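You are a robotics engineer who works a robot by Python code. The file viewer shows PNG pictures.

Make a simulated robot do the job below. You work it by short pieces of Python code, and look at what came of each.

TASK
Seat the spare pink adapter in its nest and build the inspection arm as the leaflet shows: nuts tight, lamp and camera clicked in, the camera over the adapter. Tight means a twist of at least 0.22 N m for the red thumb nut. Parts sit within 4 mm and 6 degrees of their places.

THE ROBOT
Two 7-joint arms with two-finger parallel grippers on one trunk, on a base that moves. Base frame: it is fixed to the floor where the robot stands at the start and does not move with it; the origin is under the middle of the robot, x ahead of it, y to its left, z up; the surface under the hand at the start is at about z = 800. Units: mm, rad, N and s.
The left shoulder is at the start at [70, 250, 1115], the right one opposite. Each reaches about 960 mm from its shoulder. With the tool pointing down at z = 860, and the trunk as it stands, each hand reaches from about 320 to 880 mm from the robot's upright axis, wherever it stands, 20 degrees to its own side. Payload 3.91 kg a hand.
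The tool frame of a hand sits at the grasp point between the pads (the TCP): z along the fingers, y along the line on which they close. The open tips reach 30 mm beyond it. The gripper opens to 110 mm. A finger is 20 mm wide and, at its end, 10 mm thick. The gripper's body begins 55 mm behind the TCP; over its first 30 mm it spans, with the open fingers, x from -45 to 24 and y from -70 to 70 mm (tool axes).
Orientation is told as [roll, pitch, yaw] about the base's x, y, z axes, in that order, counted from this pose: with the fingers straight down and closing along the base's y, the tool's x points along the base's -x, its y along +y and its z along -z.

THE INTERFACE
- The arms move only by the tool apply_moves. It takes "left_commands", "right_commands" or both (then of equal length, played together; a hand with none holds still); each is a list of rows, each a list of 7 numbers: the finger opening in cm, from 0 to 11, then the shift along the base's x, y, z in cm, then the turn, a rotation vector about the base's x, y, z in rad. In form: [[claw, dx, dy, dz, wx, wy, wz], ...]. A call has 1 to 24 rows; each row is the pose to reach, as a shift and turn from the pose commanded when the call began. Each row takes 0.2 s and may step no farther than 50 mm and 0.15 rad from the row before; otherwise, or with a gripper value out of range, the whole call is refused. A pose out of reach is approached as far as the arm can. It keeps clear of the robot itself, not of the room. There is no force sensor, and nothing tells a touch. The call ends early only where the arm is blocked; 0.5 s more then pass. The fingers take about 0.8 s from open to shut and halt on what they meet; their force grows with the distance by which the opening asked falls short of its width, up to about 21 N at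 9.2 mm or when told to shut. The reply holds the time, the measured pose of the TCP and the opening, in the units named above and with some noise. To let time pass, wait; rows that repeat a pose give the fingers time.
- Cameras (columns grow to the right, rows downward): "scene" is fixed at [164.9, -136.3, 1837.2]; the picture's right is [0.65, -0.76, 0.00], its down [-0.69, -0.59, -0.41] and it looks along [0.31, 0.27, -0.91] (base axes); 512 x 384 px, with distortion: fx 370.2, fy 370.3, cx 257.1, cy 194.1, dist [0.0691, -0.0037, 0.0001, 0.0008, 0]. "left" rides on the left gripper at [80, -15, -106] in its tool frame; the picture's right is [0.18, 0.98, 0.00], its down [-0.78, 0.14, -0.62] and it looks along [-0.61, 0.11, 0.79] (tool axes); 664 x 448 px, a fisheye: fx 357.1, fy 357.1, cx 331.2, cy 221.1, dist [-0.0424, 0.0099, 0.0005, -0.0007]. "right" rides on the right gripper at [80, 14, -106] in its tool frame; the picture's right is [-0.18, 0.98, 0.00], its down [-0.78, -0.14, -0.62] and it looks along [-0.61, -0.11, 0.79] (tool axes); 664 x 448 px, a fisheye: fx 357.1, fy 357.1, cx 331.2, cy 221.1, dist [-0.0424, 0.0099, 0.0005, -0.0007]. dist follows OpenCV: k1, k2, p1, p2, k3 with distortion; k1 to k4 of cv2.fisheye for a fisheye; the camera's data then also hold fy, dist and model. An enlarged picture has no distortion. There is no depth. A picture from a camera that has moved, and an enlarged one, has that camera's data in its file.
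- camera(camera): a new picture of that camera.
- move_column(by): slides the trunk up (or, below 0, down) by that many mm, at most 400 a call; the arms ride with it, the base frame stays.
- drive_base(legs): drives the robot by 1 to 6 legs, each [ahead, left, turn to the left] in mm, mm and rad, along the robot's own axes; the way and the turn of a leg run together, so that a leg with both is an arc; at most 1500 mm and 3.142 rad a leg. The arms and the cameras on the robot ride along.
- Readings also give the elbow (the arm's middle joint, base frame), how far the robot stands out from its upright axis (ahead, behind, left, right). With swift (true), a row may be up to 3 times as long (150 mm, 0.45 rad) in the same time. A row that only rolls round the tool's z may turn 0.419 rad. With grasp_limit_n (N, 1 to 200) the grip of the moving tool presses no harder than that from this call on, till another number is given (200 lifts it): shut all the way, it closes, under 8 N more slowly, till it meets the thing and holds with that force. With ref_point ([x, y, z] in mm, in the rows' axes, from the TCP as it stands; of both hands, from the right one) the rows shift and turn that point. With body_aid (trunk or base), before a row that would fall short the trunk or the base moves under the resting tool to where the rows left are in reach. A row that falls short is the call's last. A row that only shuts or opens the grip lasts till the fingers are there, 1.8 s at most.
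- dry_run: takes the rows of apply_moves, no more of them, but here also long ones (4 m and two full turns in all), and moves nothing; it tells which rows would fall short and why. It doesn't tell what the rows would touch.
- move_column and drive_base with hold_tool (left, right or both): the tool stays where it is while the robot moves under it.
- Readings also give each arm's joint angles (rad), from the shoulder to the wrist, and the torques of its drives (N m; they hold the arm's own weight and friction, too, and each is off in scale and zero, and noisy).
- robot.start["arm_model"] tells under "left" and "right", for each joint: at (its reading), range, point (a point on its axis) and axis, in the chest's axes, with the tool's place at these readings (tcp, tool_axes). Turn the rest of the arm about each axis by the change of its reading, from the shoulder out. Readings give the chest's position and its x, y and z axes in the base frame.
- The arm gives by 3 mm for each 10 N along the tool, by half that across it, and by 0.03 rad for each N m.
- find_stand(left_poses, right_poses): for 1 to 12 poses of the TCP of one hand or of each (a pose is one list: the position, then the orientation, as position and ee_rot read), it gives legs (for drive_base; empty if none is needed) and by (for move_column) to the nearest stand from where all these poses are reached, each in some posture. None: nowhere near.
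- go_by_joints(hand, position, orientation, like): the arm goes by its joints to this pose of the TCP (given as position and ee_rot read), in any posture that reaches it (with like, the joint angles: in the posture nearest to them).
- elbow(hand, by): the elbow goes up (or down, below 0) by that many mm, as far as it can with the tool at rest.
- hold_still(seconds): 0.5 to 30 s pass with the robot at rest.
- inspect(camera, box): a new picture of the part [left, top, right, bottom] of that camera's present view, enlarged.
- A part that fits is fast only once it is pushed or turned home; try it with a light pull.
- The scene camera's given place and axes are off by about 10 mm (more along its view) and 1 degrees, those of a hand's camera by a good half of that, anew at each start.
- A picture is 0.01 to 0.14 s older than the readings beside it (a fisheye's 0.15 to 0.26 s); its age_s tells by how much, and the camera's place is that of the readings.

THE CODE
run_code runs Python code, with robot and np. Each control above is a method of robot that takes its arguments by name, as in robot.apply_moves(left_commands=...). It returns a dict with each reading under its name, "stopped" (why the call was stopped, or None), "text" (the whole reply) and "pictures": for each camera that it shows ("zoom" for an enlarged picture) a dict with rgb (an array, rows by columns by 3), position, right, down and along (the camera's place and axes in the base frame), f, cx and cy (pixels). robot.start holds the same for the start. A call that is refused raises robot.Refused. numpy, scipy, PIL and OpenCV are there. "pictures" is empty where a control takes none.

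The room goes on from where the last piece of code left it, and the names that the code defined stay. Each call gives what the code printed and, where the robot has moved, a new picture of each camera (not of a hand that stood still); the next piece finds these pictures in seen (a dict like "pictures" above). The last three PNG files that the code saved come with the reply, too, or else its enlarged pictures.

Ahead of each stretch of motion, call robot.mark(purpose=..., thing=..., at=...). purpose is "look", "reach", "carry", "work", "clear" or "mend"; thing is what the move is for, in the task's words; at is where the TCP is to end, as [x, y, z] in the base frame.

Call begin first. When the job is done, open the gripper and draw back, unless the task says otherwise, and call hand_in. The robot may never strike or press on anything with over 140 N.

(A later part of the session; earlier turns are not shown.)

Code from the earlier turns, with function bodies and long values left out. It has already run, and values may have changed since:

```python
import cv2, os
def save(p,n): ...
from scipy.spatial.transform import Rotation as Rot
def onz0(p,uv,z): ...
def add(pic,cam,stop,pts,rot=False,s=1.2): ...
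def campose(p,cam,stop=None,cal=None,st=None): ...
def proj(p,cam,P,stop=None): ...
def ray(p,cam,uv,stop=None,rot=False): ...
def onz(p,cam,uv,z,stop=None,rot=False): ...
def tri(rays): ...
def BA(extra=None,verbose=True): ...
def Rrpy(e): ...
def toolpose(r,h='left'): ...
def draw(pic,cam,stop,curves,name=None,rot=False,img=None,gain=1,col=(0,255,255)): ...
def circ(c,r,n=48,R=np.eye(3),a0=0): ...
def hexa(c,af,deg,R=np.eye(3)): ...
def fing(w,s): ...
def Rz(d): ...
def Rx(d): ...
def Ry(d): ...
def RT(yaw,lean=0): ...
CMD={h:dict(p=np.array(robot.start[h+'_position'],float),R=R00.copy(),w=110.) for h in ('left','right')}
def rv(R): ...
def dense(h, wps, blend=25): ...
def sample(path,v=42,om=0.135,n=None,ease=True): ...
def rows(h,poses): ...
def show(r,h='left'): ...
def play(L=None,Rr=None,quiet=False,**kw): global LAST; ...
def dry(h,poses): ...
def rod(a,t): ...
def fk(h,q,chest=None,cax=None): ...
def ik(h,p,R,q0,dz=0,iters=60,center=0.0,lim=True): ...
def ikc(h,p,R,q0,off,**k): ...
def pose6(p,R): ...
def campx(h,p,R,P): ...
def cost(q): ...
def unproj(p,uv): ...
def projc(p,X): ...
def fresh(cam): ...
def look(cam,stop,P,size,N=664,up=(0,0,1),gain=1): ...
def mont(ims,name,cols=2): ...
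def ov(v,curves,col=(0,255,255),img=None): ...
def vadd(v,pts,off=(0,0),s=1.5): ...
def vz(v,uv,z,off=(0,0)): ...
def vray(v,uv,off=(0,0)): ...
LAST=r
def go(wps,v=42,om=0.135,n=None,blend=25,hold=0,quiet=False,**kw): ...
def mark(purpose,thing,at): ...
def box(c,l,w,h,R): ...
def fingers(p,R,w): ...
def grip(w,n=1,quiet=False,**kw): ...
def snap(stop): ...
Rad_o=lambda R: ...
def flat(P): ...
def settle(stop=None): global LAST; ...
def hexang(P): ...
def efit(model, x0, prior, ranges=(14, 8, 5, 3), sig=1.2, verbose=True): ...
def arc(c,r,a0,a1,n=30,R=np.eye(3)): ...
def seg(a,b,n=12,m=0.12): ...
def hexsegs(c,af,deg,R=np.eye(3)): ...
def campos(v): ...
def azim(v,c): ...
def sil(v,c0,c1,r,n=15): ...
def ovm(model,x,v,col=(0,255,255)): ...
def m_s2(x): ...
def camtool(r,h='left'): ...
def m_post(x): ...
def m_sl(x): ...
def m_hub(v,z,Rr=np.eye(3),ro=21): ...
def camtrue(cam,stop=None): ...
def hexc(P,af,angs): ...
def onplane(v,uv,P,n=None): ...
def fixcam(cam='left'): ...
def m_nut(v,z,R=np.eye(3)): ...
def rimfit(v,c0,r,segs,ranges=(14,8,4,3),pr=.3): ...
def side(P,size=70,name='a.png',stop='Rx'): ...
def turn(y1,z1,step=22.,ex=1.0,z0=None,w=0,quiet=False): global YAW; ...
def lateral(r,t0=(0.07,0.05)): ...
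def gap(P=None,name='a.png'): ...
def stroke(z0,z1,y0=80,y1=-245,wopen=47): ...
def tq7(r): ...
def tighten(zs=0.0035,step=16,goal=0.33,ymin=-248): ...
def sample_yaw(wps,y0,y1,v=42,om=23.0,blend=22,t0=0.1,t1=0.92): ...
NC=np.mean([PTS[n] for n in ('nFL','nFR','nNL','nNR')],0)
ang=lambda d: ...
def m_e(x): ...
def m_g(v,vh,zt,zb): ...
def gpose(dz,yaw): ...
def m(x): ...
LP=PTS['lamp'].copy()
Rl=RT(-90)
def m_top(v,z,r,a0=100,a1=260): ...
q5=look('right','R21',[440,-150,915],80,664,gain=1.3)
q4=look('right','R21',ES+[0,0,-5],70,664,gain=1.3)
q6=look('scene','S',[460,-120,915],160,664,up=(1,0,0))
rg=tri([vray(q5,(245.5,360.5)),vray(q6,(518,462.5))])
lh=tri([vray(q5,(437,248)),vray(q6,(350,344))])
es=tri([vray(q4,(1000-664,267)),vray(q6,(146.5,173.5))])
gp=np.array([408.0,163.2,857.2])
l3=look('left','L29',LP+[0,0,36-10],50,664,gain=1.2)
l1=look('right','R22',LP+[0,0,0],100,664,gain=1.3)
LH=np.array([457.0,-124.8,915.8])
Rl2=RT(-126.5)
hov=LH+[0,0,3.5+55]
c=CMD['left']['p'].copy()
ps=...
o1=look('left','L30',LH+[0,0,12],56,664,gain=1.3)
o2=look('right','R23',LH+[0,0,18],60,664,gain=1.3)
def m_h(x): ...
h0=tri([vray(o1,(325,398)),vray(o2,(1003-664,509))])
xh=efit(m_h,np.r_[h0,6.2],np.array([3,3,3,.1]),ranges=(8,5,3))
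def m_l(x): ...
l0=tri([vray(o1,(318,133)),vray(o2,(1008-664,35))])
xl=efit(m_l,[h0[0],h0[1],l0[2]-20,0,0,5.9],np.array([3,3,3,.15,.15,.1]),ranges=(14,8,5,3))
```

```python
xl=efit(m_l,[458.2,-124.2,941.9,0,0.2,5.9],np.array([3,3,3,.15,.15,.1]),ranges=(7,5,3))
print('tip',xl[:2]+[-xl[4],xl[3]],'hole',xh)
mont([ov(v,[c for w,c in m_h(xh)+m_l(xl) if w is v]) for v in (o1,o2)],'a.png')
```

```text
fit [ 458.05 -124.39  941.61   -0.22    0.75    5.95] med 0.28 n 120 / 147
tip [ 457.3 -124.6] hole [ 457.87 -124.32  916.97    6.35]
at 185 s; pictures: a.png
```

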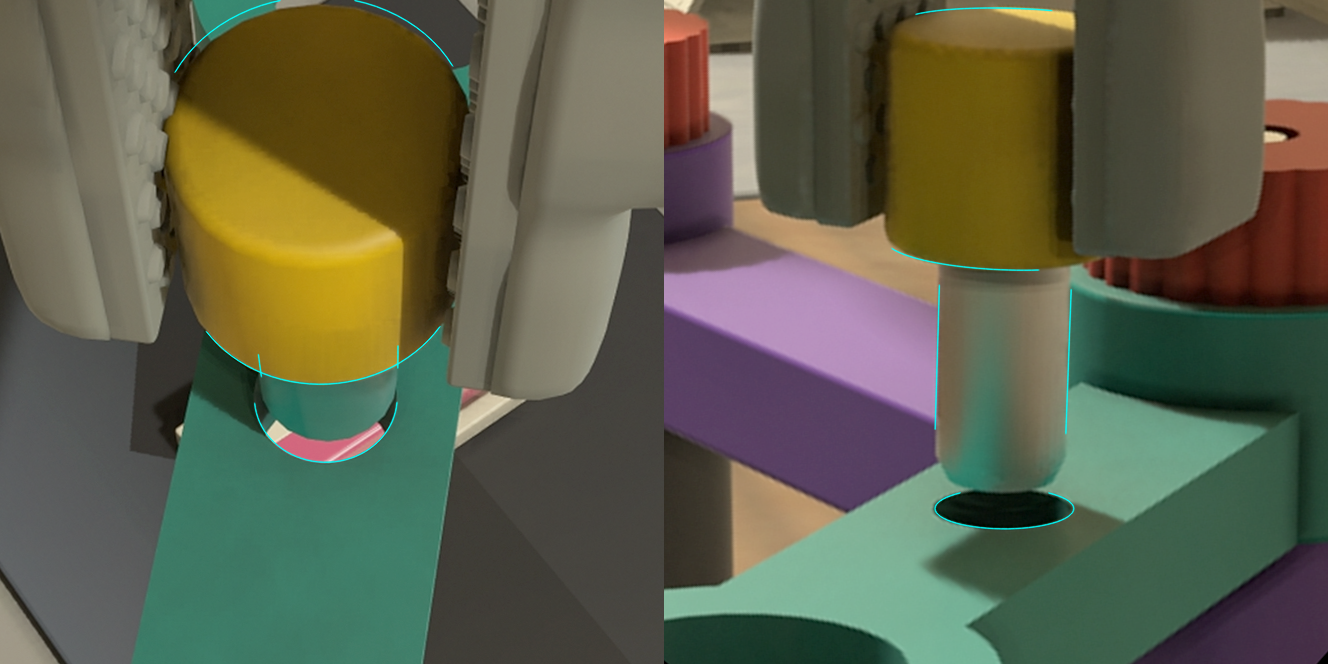

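```python
c=CMD['left']['p'].copy()+[0.3,0.1,0]; LC=c.copy(); z0r=LAST['left_position'][2]
mark('work','yellow lamp',c+[0,0,-25])
r=play(L=[(c+[0,0,-d],Rl2,0) for d in (2,4.5,7.5,11)]); print(lateral(r))
if z0r-r['left_position'][2]>8.5:
    r=play(L=[(c+[0,0,-d],Rl2,0) for d in (16,20.5,23.5,26)]); print(lateral(r))
p,R=settle(); print('down',z0r-p[2])
o2=look('right','R24',LH+[0,0,5],60,664,gain=1.3); save(o2,'a.png')
```

```text
left t 186.2 pos [ 458.8 -124.5  962. ] rot [  -0.17    0.11 -126.51] w 20.7 err [ 1.5  0.2 -1.3] [ 0.19  0.07 -0.01] stopped None
   q [1.632, -0.124, -1.518, 1.312, 1.614, -1.627, -0.771] tq [25.72, 1.18, 8.91, -0.6, -0.1, 0.08, 0.09] elbow [383.7, 242.1, 1131.6]
[ 0.8  -0.03]
left t 187.3 pos [ 456.4 -125.3  949.4] rot [   0.      0.23 -126.51] w 20.7 err [-0.9 -0.6  1.1] [ 0.18 -0.14 -0.01] stopped None
   q [1.613, -0.124, -1.532, 1.316, 1.597, -1.614, -0.768] tq [24.75, 0.09, 9.01, -0.36, -0.1, 0.68, 0.11] elbow [386.6, 241.9, 1124.5]
[ 1.17 -2.8 ]
down 25.700000000000045
at 188 s; pictures: scene, left, a.png
```

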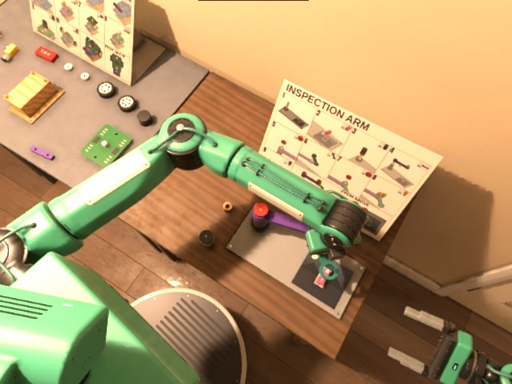

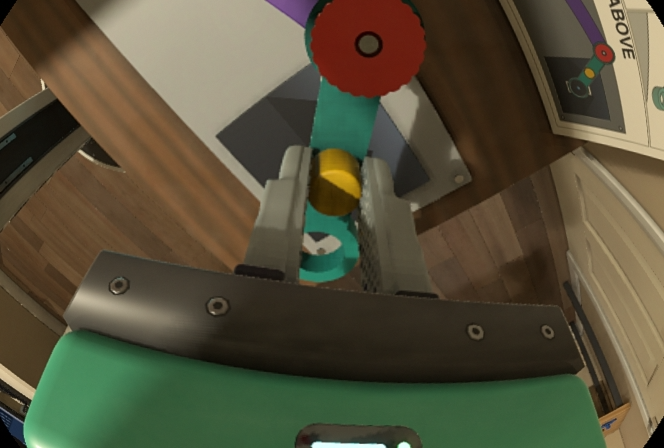

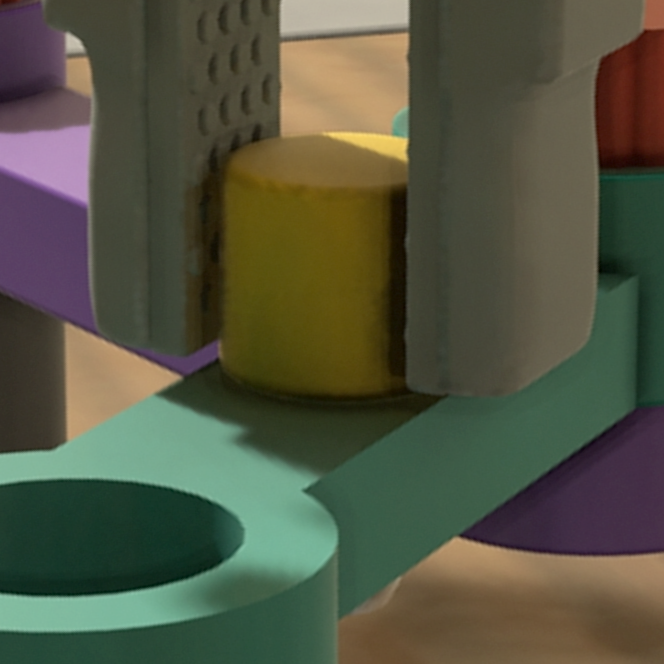

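```python
def zdiff(a,b,box):
    l,t,r_,bt=box; A=cv2.cvtColor(a['rgb'],cv2.COLOR_RGB2GRAY).astype(np.float32); B=cv2.cvtColor(b['rgb'],cv2.COLOR_RGB2GRAY).astype(np.float32)
    A=cv2.GaussianBlur(A,(0,0),1.2);B=cv2.GaussianBlur(B,(0,0),1.2); m=45
    l0,t0=max(l-m,0),max(t-m,0)
    res=cv2.matchTemplate(B[t0:bt+m,l0:r_+m],A[t:bt,l:r_],cv2.TM_CCOEFF_NORMED); j,i=np.unravel_index(res.argmax(),res.shape)
    sub=lambda a,b,c:0.5*(a-c)/(a-2*b+c)
    try: return np.array([i+sub(*res[j,i-1:i+2])+l0-l,j+sub(*res[j-1:j+2,i])+t0-t]).round(1),round(float(res.max()),2)
    except: return (i+l0-l,j+t0-t),'edge'
oa=o2
r=play(L=[(LC+[0,0,-d],Rl2,0) for d in (28.5,31)])
p,R=settle()
ob=look('right','R25',LH+[0,0,5],60,664,gain=1.3)
BX=dict(lamp=(260,115,385,215),link=(120,460,345,600),finger=(70,280,200,370),purple=(470,480,640,580))
for k,b in BX.items(): print(k,zdiff(oa,ob,b))
save(ob,'a.png')
```

```text
left t 188.3 pos [ 457.1 -123.7  947.7] rot [   0.11    0.17 -126.68] w 20.7 err [-0.2  1.   4.4] [ 0.07 -0.19 -0.18] stopped None
   q [1.609, -0.122, -1.532, 1.318, 1.593, -1.611, -0.768] tq [20.0, 0.28, 5.53, -0.69, -0.12, 0.49, 0.04] elbow [387.0, 242.4, 1123.5]
lamp (array([-0.9,  0.2]), 1.0)
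link (array([1.3, 0.3]), 1.0)
finger (array([-0.1,  0. ]), 1.0)
purple (array([ 0.3, -0.4]), 1.0)
at 189 s; pictures: scene, a.png
```

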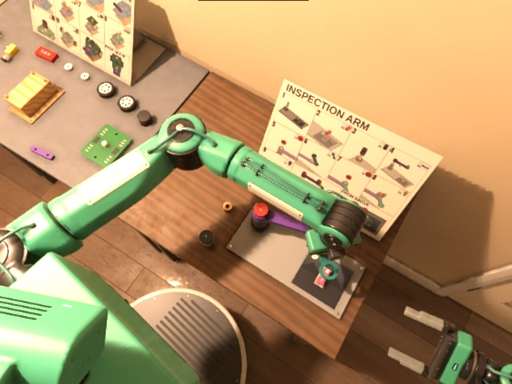

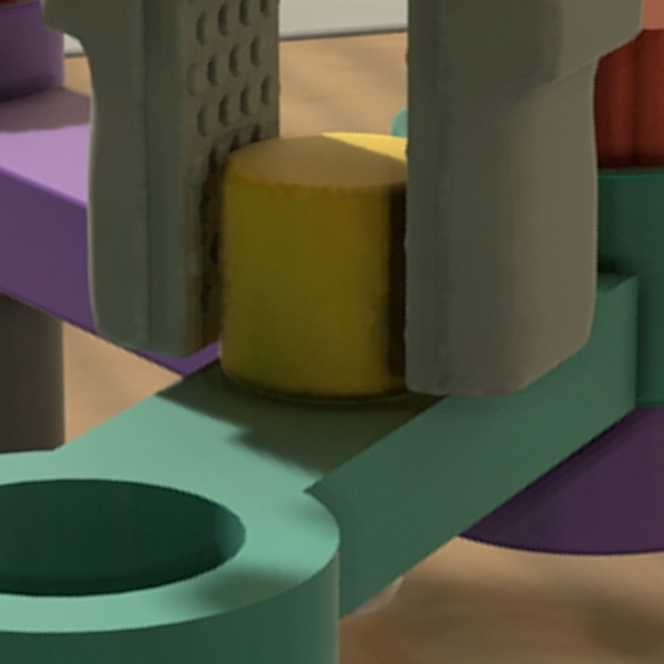

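```python
r=play(L=[(LC+[0,0,-d],Rl2,0) for d in (26,22.6)])
p,R=settle(); show(LAST)
oc=look('right','R26',LH+[0,0,5],60,664,gain=1.3)
for k,b in BX.items(): print(k,zdiff(ob,oc,b))
save(oc,'a.png')
```

```text
left t 189.6 pos [ 457.2 -125.2  950.6] rot [  -0.23    0.17 -126.57] w 20.7 err [-0.1 -0.5 -1.1] [ 0.27  0.08 -0.07] stopped None
   q [1.613, -0.124, -1.527, 1.316, 1.599, -1.618, -0.77] tq [25.84, 0.16, 9.44, -1.1, -0.15, 0.15, 0.04] elbow [385.5, 241.3, 1126.3]
left t 190.1 pos [ 457.2 -125.1  950.7] rot [  -0.23    0.17 -126.57] w 20.7 err [-0.1 -0.4 -1. ] [ 0.27  0.08 -0.07] stopped None
   q [1.613, -0.124, -1.525, 1.316, 1.599, -1.618, -0.77] tq [25.78, 1.15, 9.39, -0.56, -0.17, 0.26, 0.04] elbow [385.5, 241.3, 1126.3]
lamp (array([  5.7, -29.6]), 0.99)
link (array([-0.9, -0.4]), 0.97)
finger (array([2.9, 2. ]), 0.98)
purple (array([-0.1,  0.7]), 1.0)
at 190 s; pictures: scene, left, a.png
```

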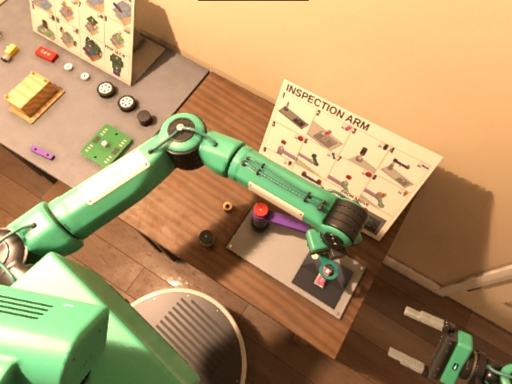

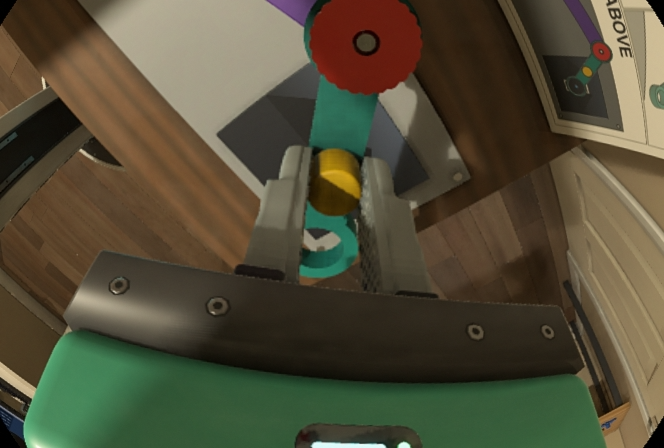

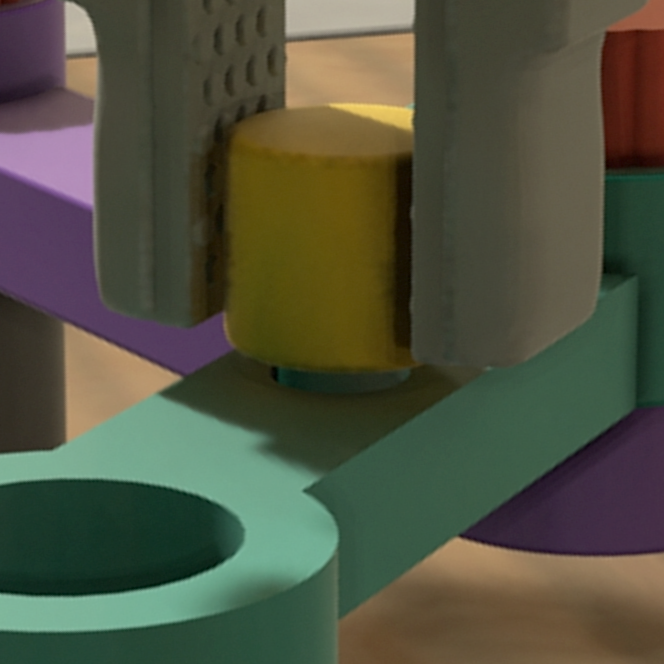

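```python
mark('mend','yellow lamp',LC+[0,0,-25.4])
r=play(L=[(LC+[0,0,-d],Rl2,0) for d in (15,6,0.5,0.5,3,6,11)]); print(lateral(r))
if r['left_position'][2]<965:
    mark('work','yellow lamp',LC+[0,0,-25.4])
    r=play(L=[(LC+[0,0,-d],Rl2,0) for d in (18,24,28,31.5,34.5)]); print(lateral(r))
p,R=settle()
od=look('right','R27',LH+[0,0,5],60,664,gain=1.3)
BX['finger']=(190,60,280,150)
for k,b in BX.items(): print(k,zdiff(ob,od,b))
save(od,'a.png')
```

```text
left t 191.8 pos [ 457.4 -125.9  963.5] rot [  -0.11    0.06 -126.57] w 20.7 err [ 0.1 -1.2  0.2] [ 0.11  0.06 -0.07] stopped None
   q [1.637, -0.122, -1.522, 1.316, 1.62, -1.625, -0.77] tq [25.36, 1.45, 9.29, -0.56, 0.04, 0.01, 0.11] elbow [384.4, 240.2, 1134.9]
[0.11 0.2 ]
left t 193.1 pos [ 456.9 -124.5  948.1] rot [   0.17    0.11 -126.62] w 20.7 err [-0.4  0.2  8.3] [-0.01 -0.21 -0.12] stopped None
   q [1.613, -0.122, -1.534, 1.316, 1.597, -1.609, -0.77] tq [15.42, -0.86, 1.96, -0.55, -0.12, 0.23, 0.02] elbow [384.2, 237.9, 1125.6]
[ 0.99 -0.71]
lamp (array([ 2. , 20.3]), 1.0)
link (array([ 3.6, 22.3]), 1.0)
finger (array([ 2. , 20.6]), 0.99)
purple (array([ 3.2, 20.4]), 1.0)
at 194 s; pictures: scene, left, a.png
```

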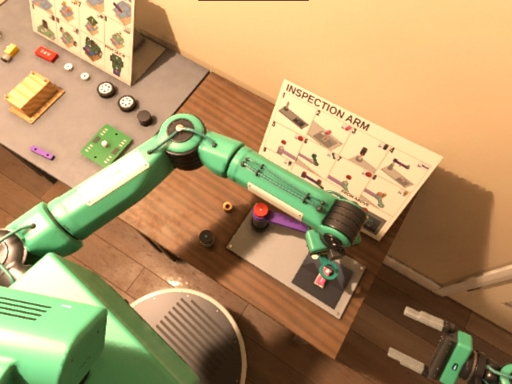

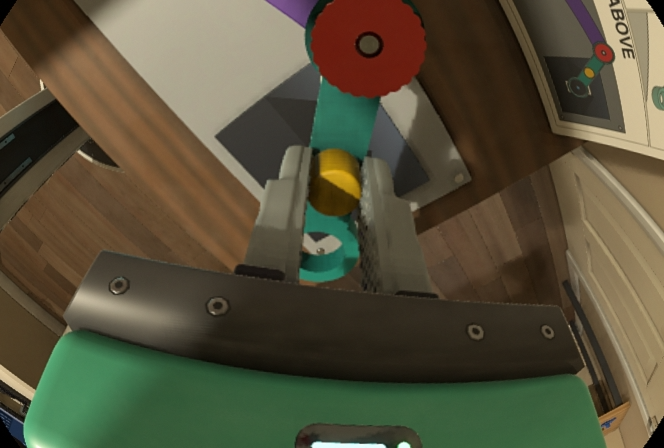

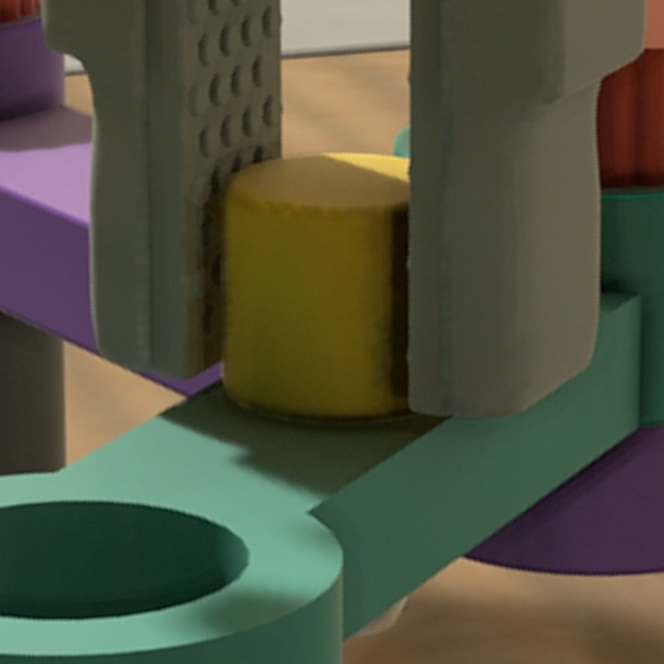

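```python
r=play(L=[(LC+[0,0,-d],Rl2,0) for d in (29,25.5,23.2)])
p,R=settle(); show(LAST)
oc=look('right','R28',LH+[0,0,5],60,664,gain=1.3)
for k,b in BX.items(): print(k,zdiff(ob,oc,b))
save(oc,'a.png')
```

```text
left t 194.6 pos [ 457.9 -125.5  951.5] rot [  -0.06    0.11 -126.45] w 20.7 err [ 0.6 -0.8  0.4] [ 0.13 -0.02  0.05] stopped None
   q [1.616, -0.122, -1.527, 1.316, 1.6, -1.618, -0.77] tq [25.98, 0.57, 9.23, -0.45, -0.08, 0.06, 0.02] elbow [386.9, 240.0, 1122.8]
left t 195.1 pos [ 457.9 -125.4  951.6] rot [  -0.06    0.11 -126.51] w 20.7 err [ 0.6 -0.7  0.5] [ 0.13 -0.02 -0.01] stopped None
   q [1.616, -0.122, -1.527, 1.316, 1.6, -1.618, -0.77] tq [25.51, 0.98, 8.99, -0.47, 0.03, 0.13, 0.09] elbow [386.9, 240.0, 1122.8]
lamp (array([ 9.5, -5.2]), 0.99)
link (array([ 3.4, 26.5]), 0.97)
finger (array([ 9.5, -5.4]), 0.96)
purple (array([ 4.5, 27.9]), 1.0)
at 195 s; pictures: scene, left, a.png
```

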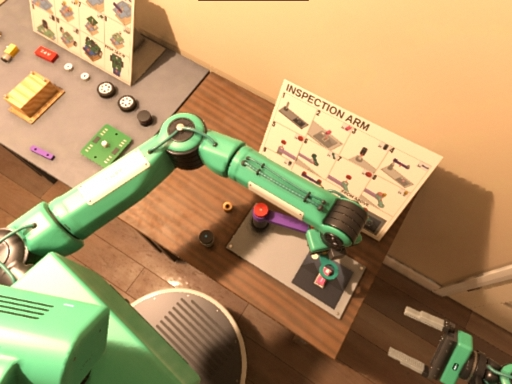

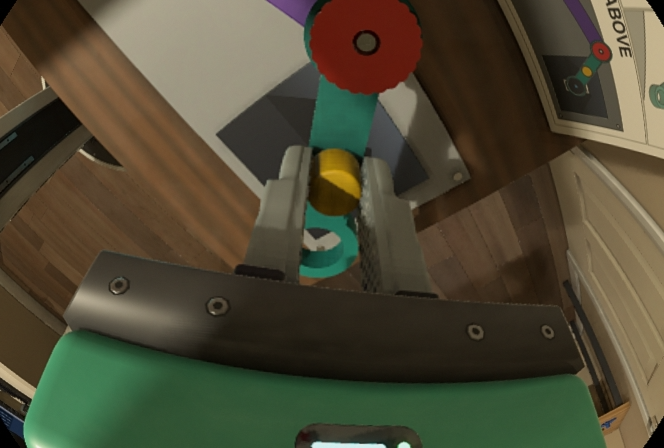

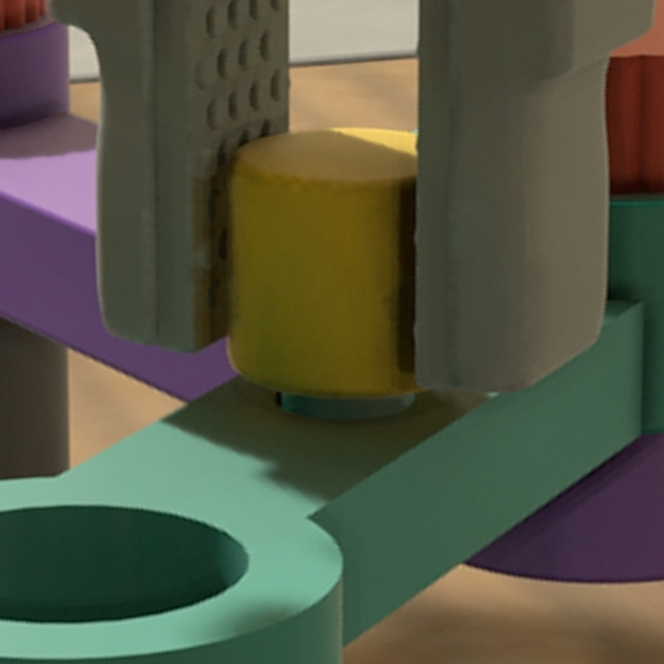

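```python
mark('mend','yellow lamp',LC+[0,0,9])
r=play(L=[(LC+[0,0,-d],Rl2,0) for d in (14,3,-6,-9)])
p,R=settle()
o1=look('left','L31',LH+[0,0,30],50,664,gain=1.3); o2=look('right','R29',LH+[0,0,28],66,664,gain=1.3)
def rim(v,c,up,r,f,top,a0,a1,n=30):
    # outline of a rounded rim: c is the centre of the end face, f the fillet radius
    s=1 if top else -1; cc=c-s*up*f; C=campos(v); d=C-cc; d-=up*(d@up); d/=np.linalg.norm(d); e=np.cross(up,d); out=[]
    for a in np.radians(np.linspace(a0,a1,n)):
        rad=d*np.cos(a)+e*np.sin(a); q=cc+rad*(r-f); t=np.cross(up,rad); w=(q-C)/np.linalg.norm(q-C); nn=np.cross(t,w); nn/=np.linalg.norm(nn)
        if nn@(rad+s*up)<0: nn=-nn
        out.append(q+f*nn)
    return np.array(out)
def m_l(x):
    c=np.array(x[:3]); up=Rot.from_rotvec(np.radians([x[3],x[4],0])).as_matrix()[:,2]; f=x[6]; rr=x[7]
    return [(o1,rim(o1,c,up,rr,f,0,-60,60)),(o2,rim(o2,c,up,rr,f,0,-80,15)),(o1,rim(o1,c+up*x[10],up,rr,f,1,120,240)),(o2,rim(o2,c+up*x[10],up,rr,f,1,160,255)),
            (o1,rim(o1,c-up*x[8],up,x[5],x[9],0,-70,70)),(o2,rim(o2,c-up*x[8],up,x[5],x[9],0,-80,80))]+[(o2,q) for q in sil(o2,c-up*3,c-up*19,x[5])]+[(o2,q) for q in sil(o2,c+up*3,c+up*17,rr) if proj(o2,'right',q,'R29')[0,0]<332]
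mont([o1,o2],'a.png')
```

```text
left t 196.2 pos [ 457.2 -124.4  983.4] rot [  -0.06    0.   -126.51] w 20.7 err [-0.1  0.3  0.1] [ 0.03  0.05 -0.01] stopped None
   q [1.663, -0.124, -1.501, 1.306, 1.641, -1.648, -0.773] tq [25.76, 1.68, 9.19, -0.38, 0.11, -0.11, 0.08] elbow [386.3, 240.1, 1145.4]
at 197 s; pictures: scene, left, a.png
```

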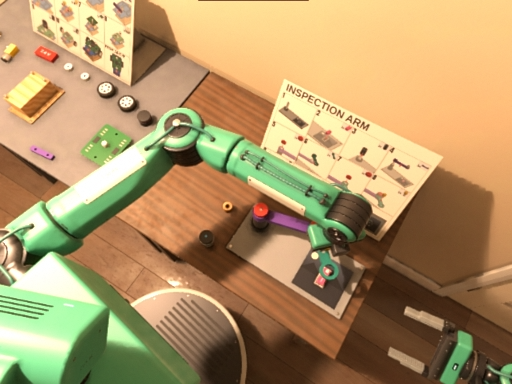

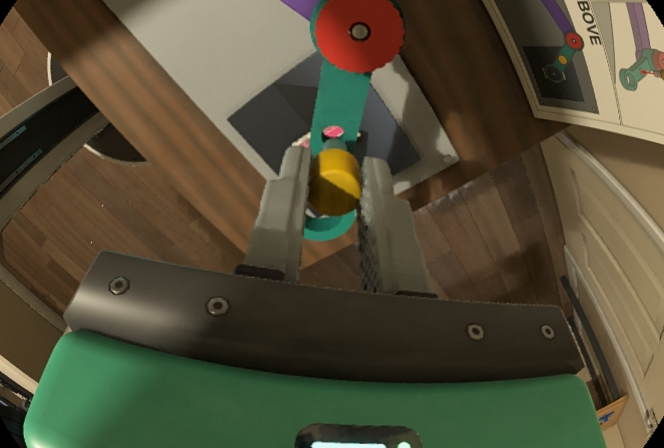

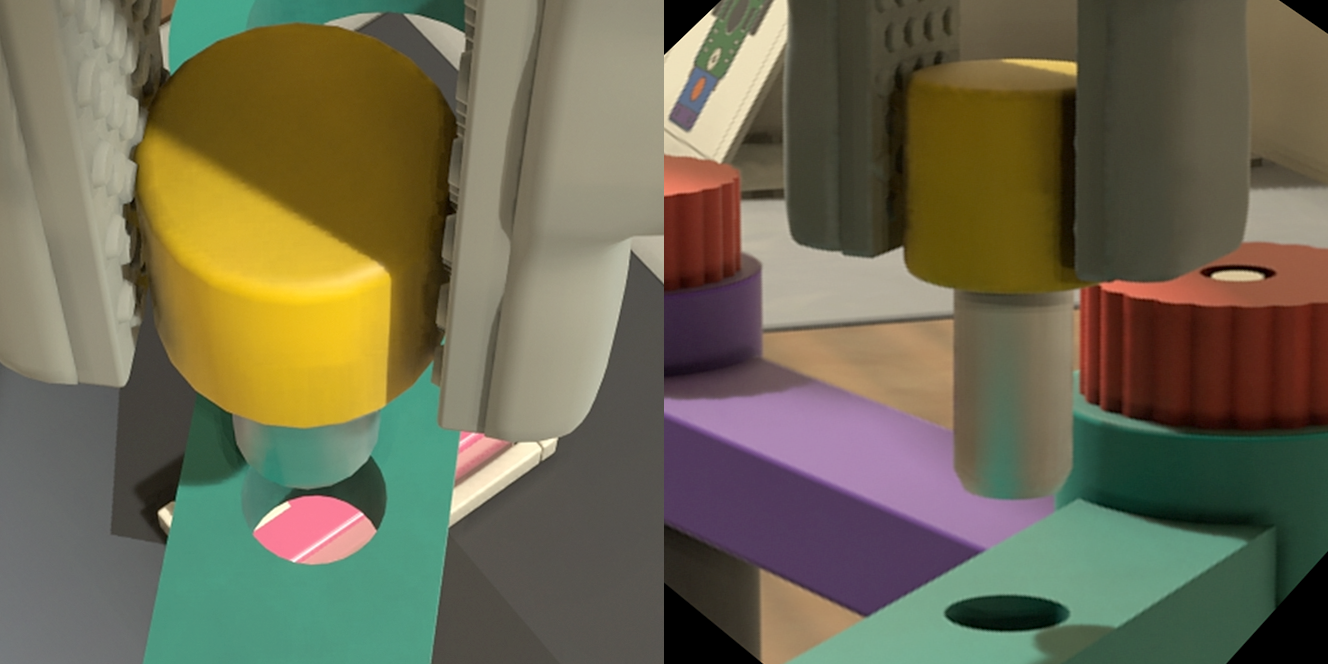

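```python
h0=tri([vray(o1,(314,497)),vray(o2,(1007-664,613))]); print(h0)
def m_h(x):
    c=np.array(x[:3]); a=azim(o1,c); b=azim(o2,c)
    return [(o1,arc(c,x[3],a-100,a+100,40)),(o2,arc(c,x[3],0,355,50))]
xh=efit(m_h,np.r_[h0,6.2],np.array([3,3,3,.1]),ranges=(8,5,3))
l0=tri([vray(o1,(298,160)),vray(o2,(1018-664,76))]); print(l0)
xl=efit(m_l,[l0[0]-.2,l0[1],l0[2]-20,0,0.5,5.95,1.6,11,21.5,2.0,20],np.array([3,3,3,2,2,.1,.3,.05,.5,.5,.05]),ranges=(12,8,5,3))
up=Rot.from_rotvec(np.radians([xl[3],xl[4],0])).as_matrix()[:,2]; print('head bottom',xl[:3],'tip',xl[:3]-up*xl[8],'hole',xh)
mont([ov(v,[c for w,c in m_h(xh)+m_l(xl) if w is v]) for v in (o1,o2)],'a.png')
```

```text
[ 458.07 -125.89  914.85]
fit [ 458.16 -125.91  914.91    6.38] med 0.42 n 90 / 90
[ 459.08 -125.58  969.52]
fit [ 458.76 -126.14  950.08   -0.16    0.45    6.11    0.88   10.82   22.22    2.56   19.7 ] med 0.25 n 224 / 225
head bottom [ 458.76 -126.14  950.08] tip [ 458.58 -126.2   927.86] hole [ 458.16 -125.91  914.91    6.38]
at 197 s; pictures: a.png
```

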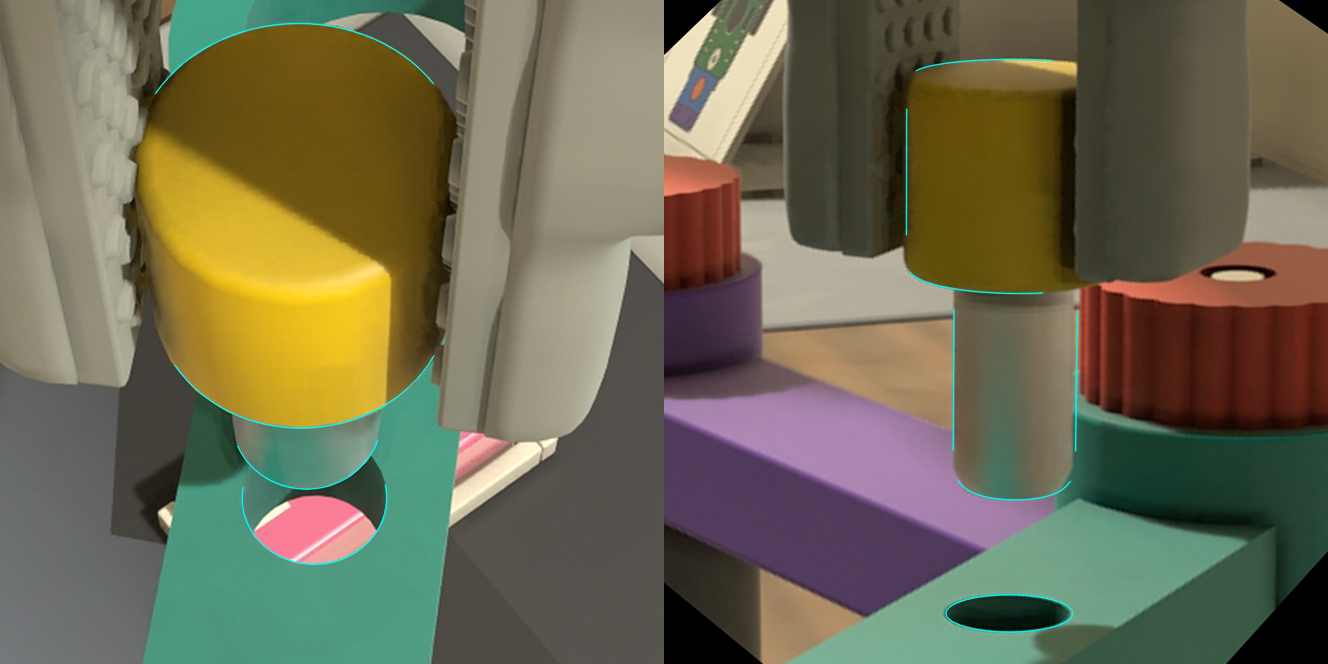

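```python
def fz(r,base=(25.7,9.25)):
    t=r['left_joint torques']; q=r['left_joint angles']; p,R,pts,axs=fk('left',q,r['chest position'],r['chest axes'])
    J=np.array([np.cross(axs[i],p-pts[i])[2] for i in (0,2)])/1000; w=np.array([1/.7,1/.35]); d=np.array([t[0],t[2]])-base
    return round(float((J*w)@(d*w)/((J*w)@(J*w))),1)   # upward force of the hand
LC=LC+[-0.35,0.2,0]
mark('work','yellow lamp',LC+[0,0,-25.6])
r=play(L=[(LC+[0,0,-d],Rl2,0) for d in (-3,2,5,9,15,20,23.5)]); print(fz(r),lateral(r))
def shot(ref=None,P=None,BXs=None,size=60):
    p,R=settle(); v=look('right','Rx',LH+[0,0,5] if P is None else P,size,664,gain=1.3)
    if ref is not None:
        B=BXs or BX; d={k:zdiff(ref,v,b) for k,b in B.items()}; s=664/size*0.96
        print('   height over the first seat: part',((d['link'][0][1]-d['lamp'][0][1])/s).round(2),'finger',((d['link'][0][1]-d['finger'][0][1])/s).round(2),[d[k][1] for k in d],'F',fz(LAST),'z',p[2])
    return v
v=shot(ob)
r=play(L=[(LC+[0,0,-27.0],Rl2,0)],quiet=True); print(fz(r)); v2=shot(ob)
mont([v,v2],'a.png')
```

```text
left t 198.3 pos [ 456.4 -124.4  949. ] rot [   0.      0.11 -126.51] w 20.7 err [-0.55  0.1  -1.8 ] [ 0.09 -0.07 -0.01] stopped None
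   q [1.616, -0.12, -1.531, 1.323, 1.6, -1.613, -0.764] tq [25.19, 0.8, 9.22, -0.23, 0.3, -0.07, 0.05] elbow [384.5, 242.8, 1123.1]
-0.4 [-1.13  0.42]
   height over the first seat: part 2.33 finger 2.35 [0.99, 0.99, 0.98, 1.0] F -0.3 z 949.0
-2.5
   height over the first seat: part 0.05 finger 0.06 [1.0, 1.0, 0.99, 1.0] F -3.3 z 947.5
at 200 s; pictures: scene, left, a.png
```

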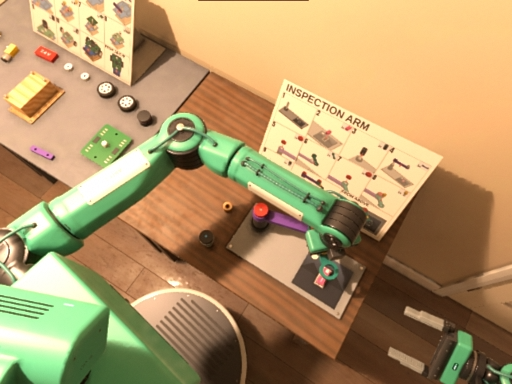

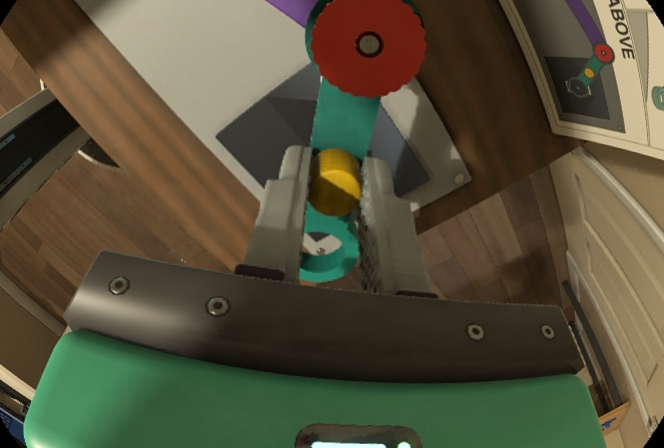

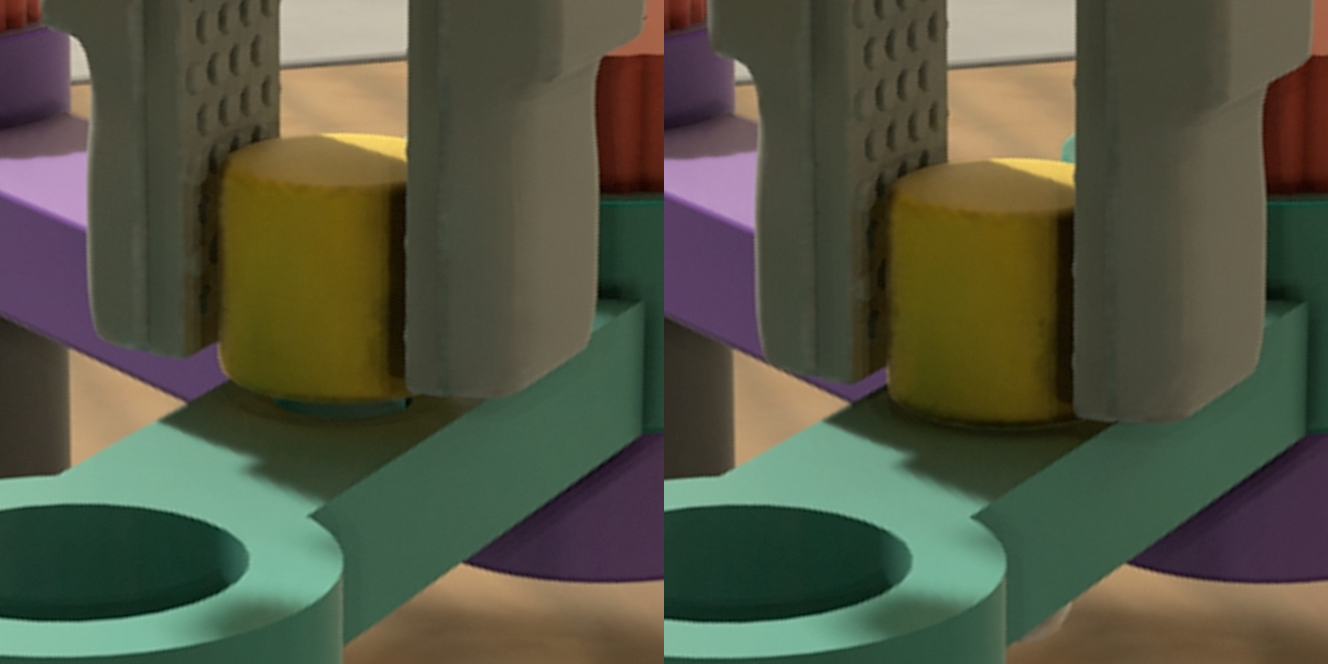

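```python
r=play(L=[(LC+[0,0,-d],Rl2,0) for d in (30,33.5,36.5,36.5)]); print(fz(r)); v=shot(ob)
r=play(L=[(LC+[0,0,-d],Rl2,0) for d in (31,27,25.0)],quiet=True); print(fz(r)); v2=shot(ob)
mont([v,v2],'a.png')
```

```text
left t 200.8 pos [ 457.6 -124.2  947.2] rot [   0.23    0.17 -126.39] w 20.7 err [0.65 0.3  9.4 ] [ 0.   -0.29  0.11] stopped None
   q [1.609, -0.124, -1.532, 1.314, 1.593, -1.611, -0.77] tq [14.76, -1.64, 1.58, -0.23, 0.3, 0.39, 0.02] elbow [385.7, 242.4, 1124.6]
-21.5
   height over the first seat: part 0.23 finger 0.2 [1.0, 1.0, 0.99, 1.0] F -21.3 z 947.2
2.8
   height over the first seat: part 0.22 finger 0.22 [1.0, 1.0, 0.99, 1.0] F 2.4 z 947.5
at 203 s; pictures: scene, a.png
```

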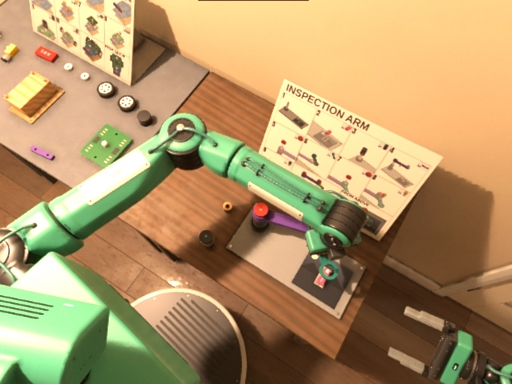

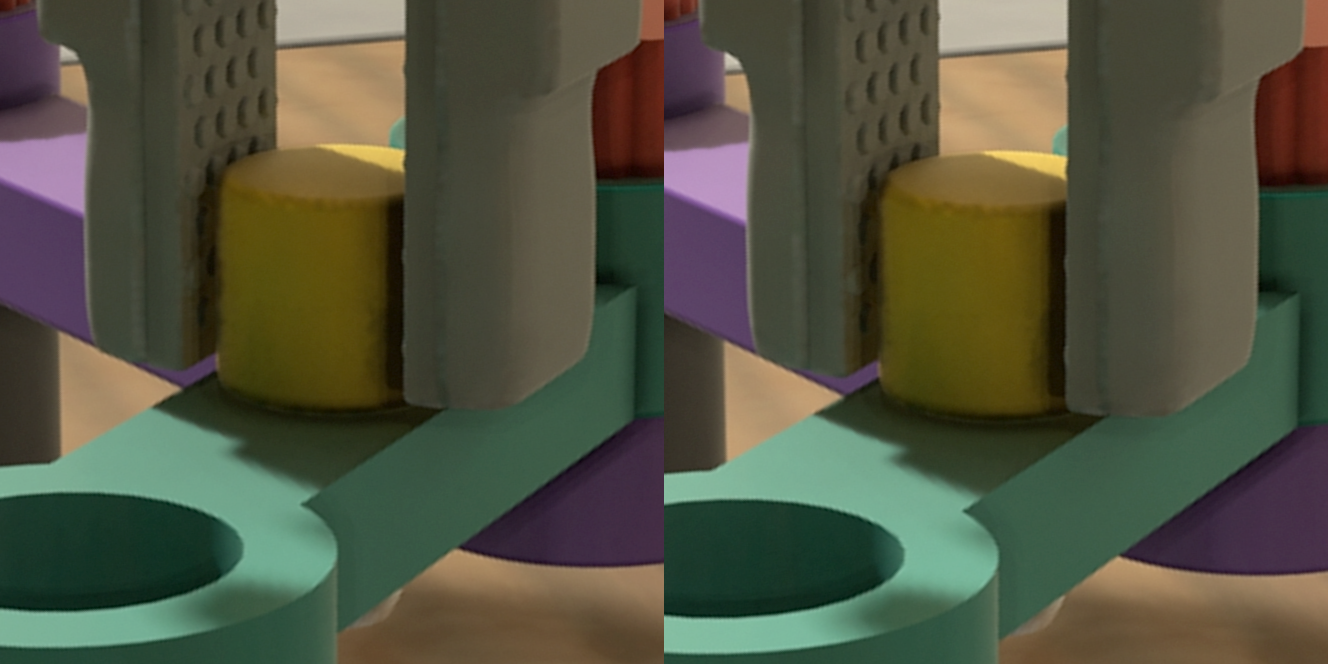

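```python
r=play(L=[(LC+[0,0,-23.8],Rl2,0)]); print(fz(r),lateral(r)); v2=shot(ob); save(v2,'a.png')
```

```text
left t 203.1 pos [ 457.3 -124.7  949.9] rot [   0.      0.   -126.51] w 20.5 err [ 0.35 -0.2  -0.6 ] [ 0.    0.   -0.01] stopped None
   q [1.613, -0.122, -1.525, 1.318, 1.597, -1.618, -0.768] tq [26.33, 0.29, 9.46, -0.98, 0.15, 0.04, 0.0] elbow [385.1, 241.4, 1122.7]
0.8 [-0.38 -0.  ]
   height over the first seat: part 2.37 finger 2.35 [0.99, 0.98, 0.97, 1.0] F -0.3 z 950.1
at 204 s; pictures: scene, a.png
```

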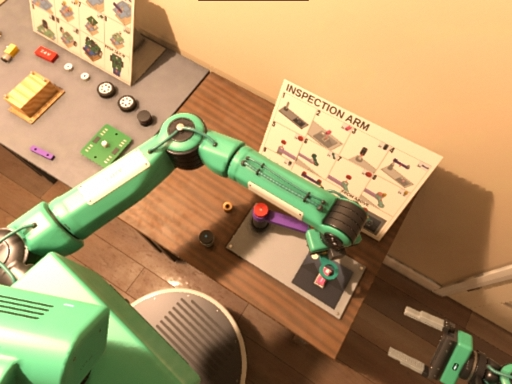

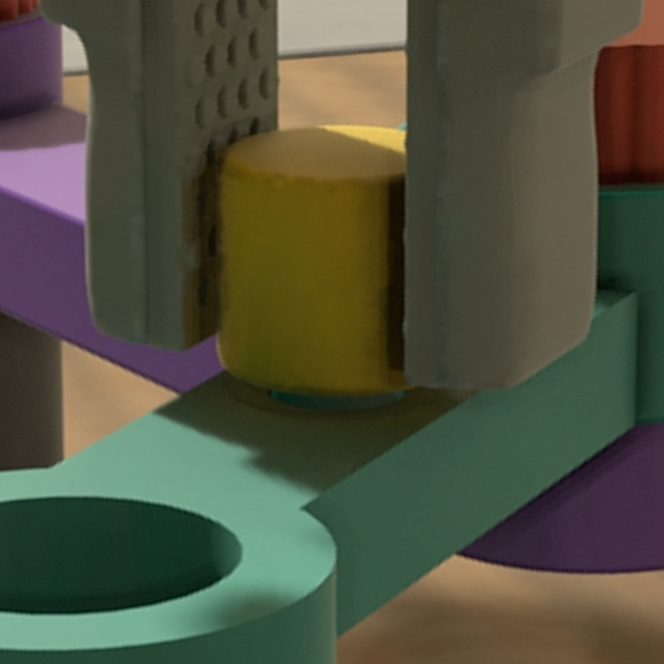

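```python
mark('mend','yellow lamp',LC+[0,0,8])
r=play(L=[(LC+[0,0,-d],Rl2,0) for d in (14,2,-7,-8,-3,2,5,9,14)]); print(fz(r),lateral(r))
mark('work','yellow lamp',LC+[0,0,-26])
r=play(L=[(LC+[0,0,-d],Rl2,0) for d in (20,25,29,33,37,40.5,40.5)]); print(fz(r),lateral(r)); v=shot(ob); print({k:zdiff(ob,v,b)[0] for k,b in BX.items()})
r=play(L=[(LC+[0,0,-d],Rl2,0) for d in (34,29,26.5)]); print(fz(r),lateral(r)); v2=shot(ob); print({k:zdiff(ob,v2,b)[0] for k,b in BX.items()})
mont([v,v2],'a.png')
```

```text
left t 205.6 pos [ 457.7 -124.4  959.4] rot [   0.      0.   -126.51] w 20.5 err [ 0.75  0.1  -0.9 ] [ 0.    0.   -0.01] stopped None
   q [1.63, -0.12, -1.518, 1.319, 1.613, -1.625, -0.768] tq [25.72, 1.4, 8.99, -0.67, 0.0, -0.19, 0.03] elbow [385.7, 242.6, 1128.4]
-0.5 [0.18 1.15]
left t 207.1 pos [ 455.5 -124.1  946.1] rot [   0.34    0.   -126.51] w 20.8 err [-1.45  0.4  12.3 ] [-0.2  -0.28 -0.01] stopped None
   q [1.606, -0.12, -1.538, 1.318, 1.592, -1.6, -0.77] tq [12.86, 0.25, -0.66, 0.43, 0.24, -0.06, 0.1] elbow [383.4, 239.0, 1123.7]
-26.9 [-0.85  0.4 ]
   height over the first seat: part 0.28 finger 6.17 [0.99, 0.99, 'edge', 1.0] F -25.6 z 946.1
{'lamp': array([ 0.2, 17.6]), 'link': array([ 2. , 20.6]), 'finger': (np.int64(-1), np.int64(-45)), 'purple': array([ 2.8, 17.6])}
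left t 208.6 pos [ 456.5 -124.6  945.4] rot [   0.06   -0.06 -126.51] w 20.7 err [-0.45 -0.1  -2.4 ] [-0.08 -0.01 -0.01] stopped None
   q [1.609, -0.119, -1.532, 1.323, 1.595, -1.609, -0.766] tq [26.13, 0.66, 8.94, -0.82, 0.12, -0.27, 0.02] elbow [388.9, 242.4, 1121.0]
-0.3 [-0.42  1.45]
   height over the first seat: part 2.27 finger 4.72 [0.99, 1.0, 0.63, 1.0] F -0.2 z 945.5
{'lamp': array([  5.2, -13.5]), 'link': array([ 5.7, 10.6]), 'finger': array([ 15. , -39.5]), 'purple': array([ 7.8, 11.9])}
at 209 s; pictures: scene, a.png
```

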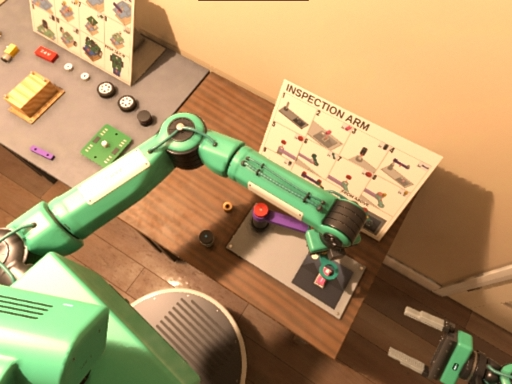

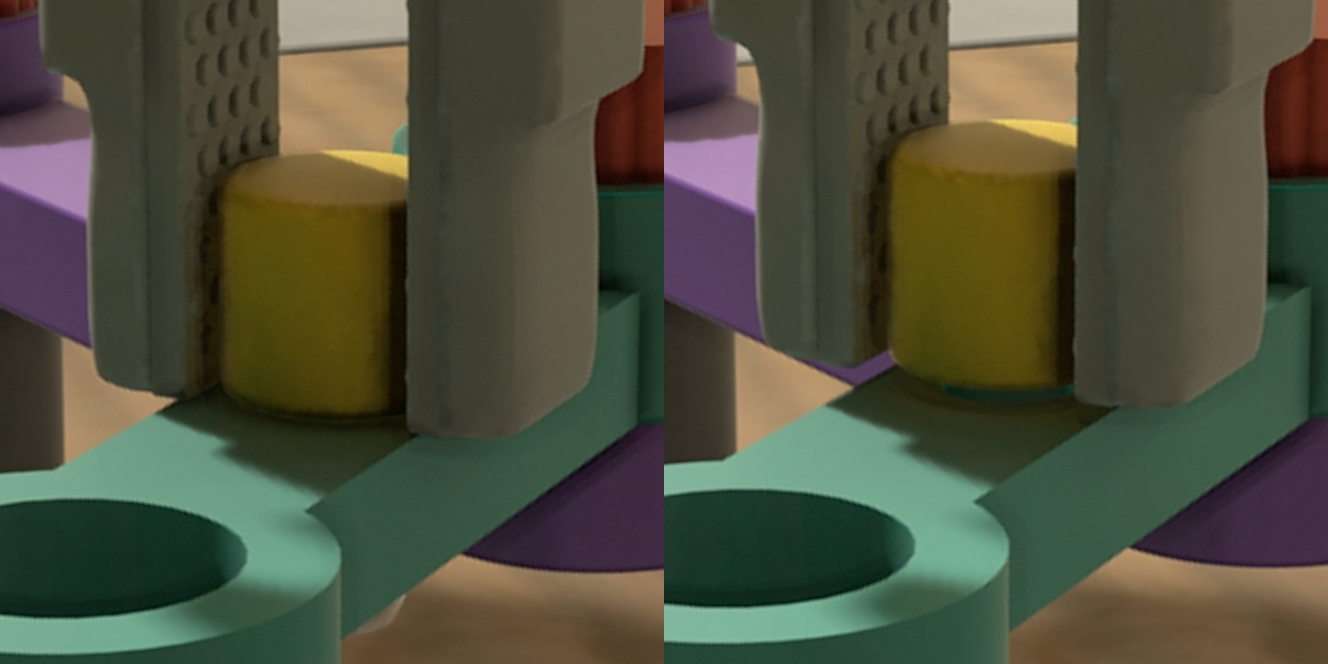

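```python
mark('mend','yellow lamp',LC+[0,0,4])
r=play(L=[(LC+[0,0,-d],Rl2,0) for d in (16,4,-4,-5,0,4.5,8,12,17)]); print(fz(r),lateral(r))
mark('work','yellow lamp',LC+[0,0,-28.7])
r=play(L=[(LC+[0,0,-d],Rl2,0) for d in (23,27,30.5,34.5,34.5)]); print(fz(r),lateral(r)); BX.pop('finger'); BX['finger']=(420,340,600,400); v=shot(ob)
r=play(L=[(LC+[0,0,-d],Rl2,0) for d in (31,29,28.2)]); print(fz(r),lateral(r)); v2=shot(ob)
mont([v,v2],'a.png')
```

```text
left t 211.3 pos [ 456.5 -124.8  957.4] rot [   0.06   -0.06 -126.51] w 20.7 err [-0.45 -0.3   0.1 ] [-0.08 -0.01 -0.01] stopped None
   q [1.641, -0.122, -1.531, 1.314, 1.627, -1.616, -0.77] tq [25.29, 1.0, 8.75, -1.07, 0.06, -0.07, 0.0] elbow [382.7, 240.8, 1131.6]
-1.2 [-0.03  0.56]
left t 212.3 pos [ 456.4 -125.2  945.3] rot [   0.17    0.06 -126.51] w 20.7 err [-0.55 -0.7   5.5 ] [-0.06 -0.17 -0.01] stopped None
   q [1.621, -0.122, -1.541, 1.316, 1.609, -1.604, -0.77] tq [20.39, 0.18, 5.51, -1.2, -0.03, 0.18, 0.02] elbow [385.7, 244.3, 1123.9]
-10.4 [ 0.54 -0.54]
   height over the first seat: part 0.09 finger -2.16 [0.99, 0.99, 1.0, 0.96] F -10.9 z 945.3
left t 213.5 pos [ 456.4 -125.2  945.4] rot [   0.17   -0.06 -126.51] w 20.7 err [-0.55 -0.7  -0.7 ] [-0.15 -0.1  -0.01] stopped None
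   q [1.621, -0.12, -1.538, 1.319, 1.609, -1.606, -0.768] tq [25.17, 1.41, 9.29, -0.91, -0.31, 0.25, 0.05] elbow [387.4, 240.4, 1122.2]
-0.2 [ 1.88 -0.69]
   height over the first seat: part 0.17 finger -2.03 [0.99, 0.99, 1.0, 0.96] F -0.1 z 945.5
at 214 s; pictures: scene, a.png
```

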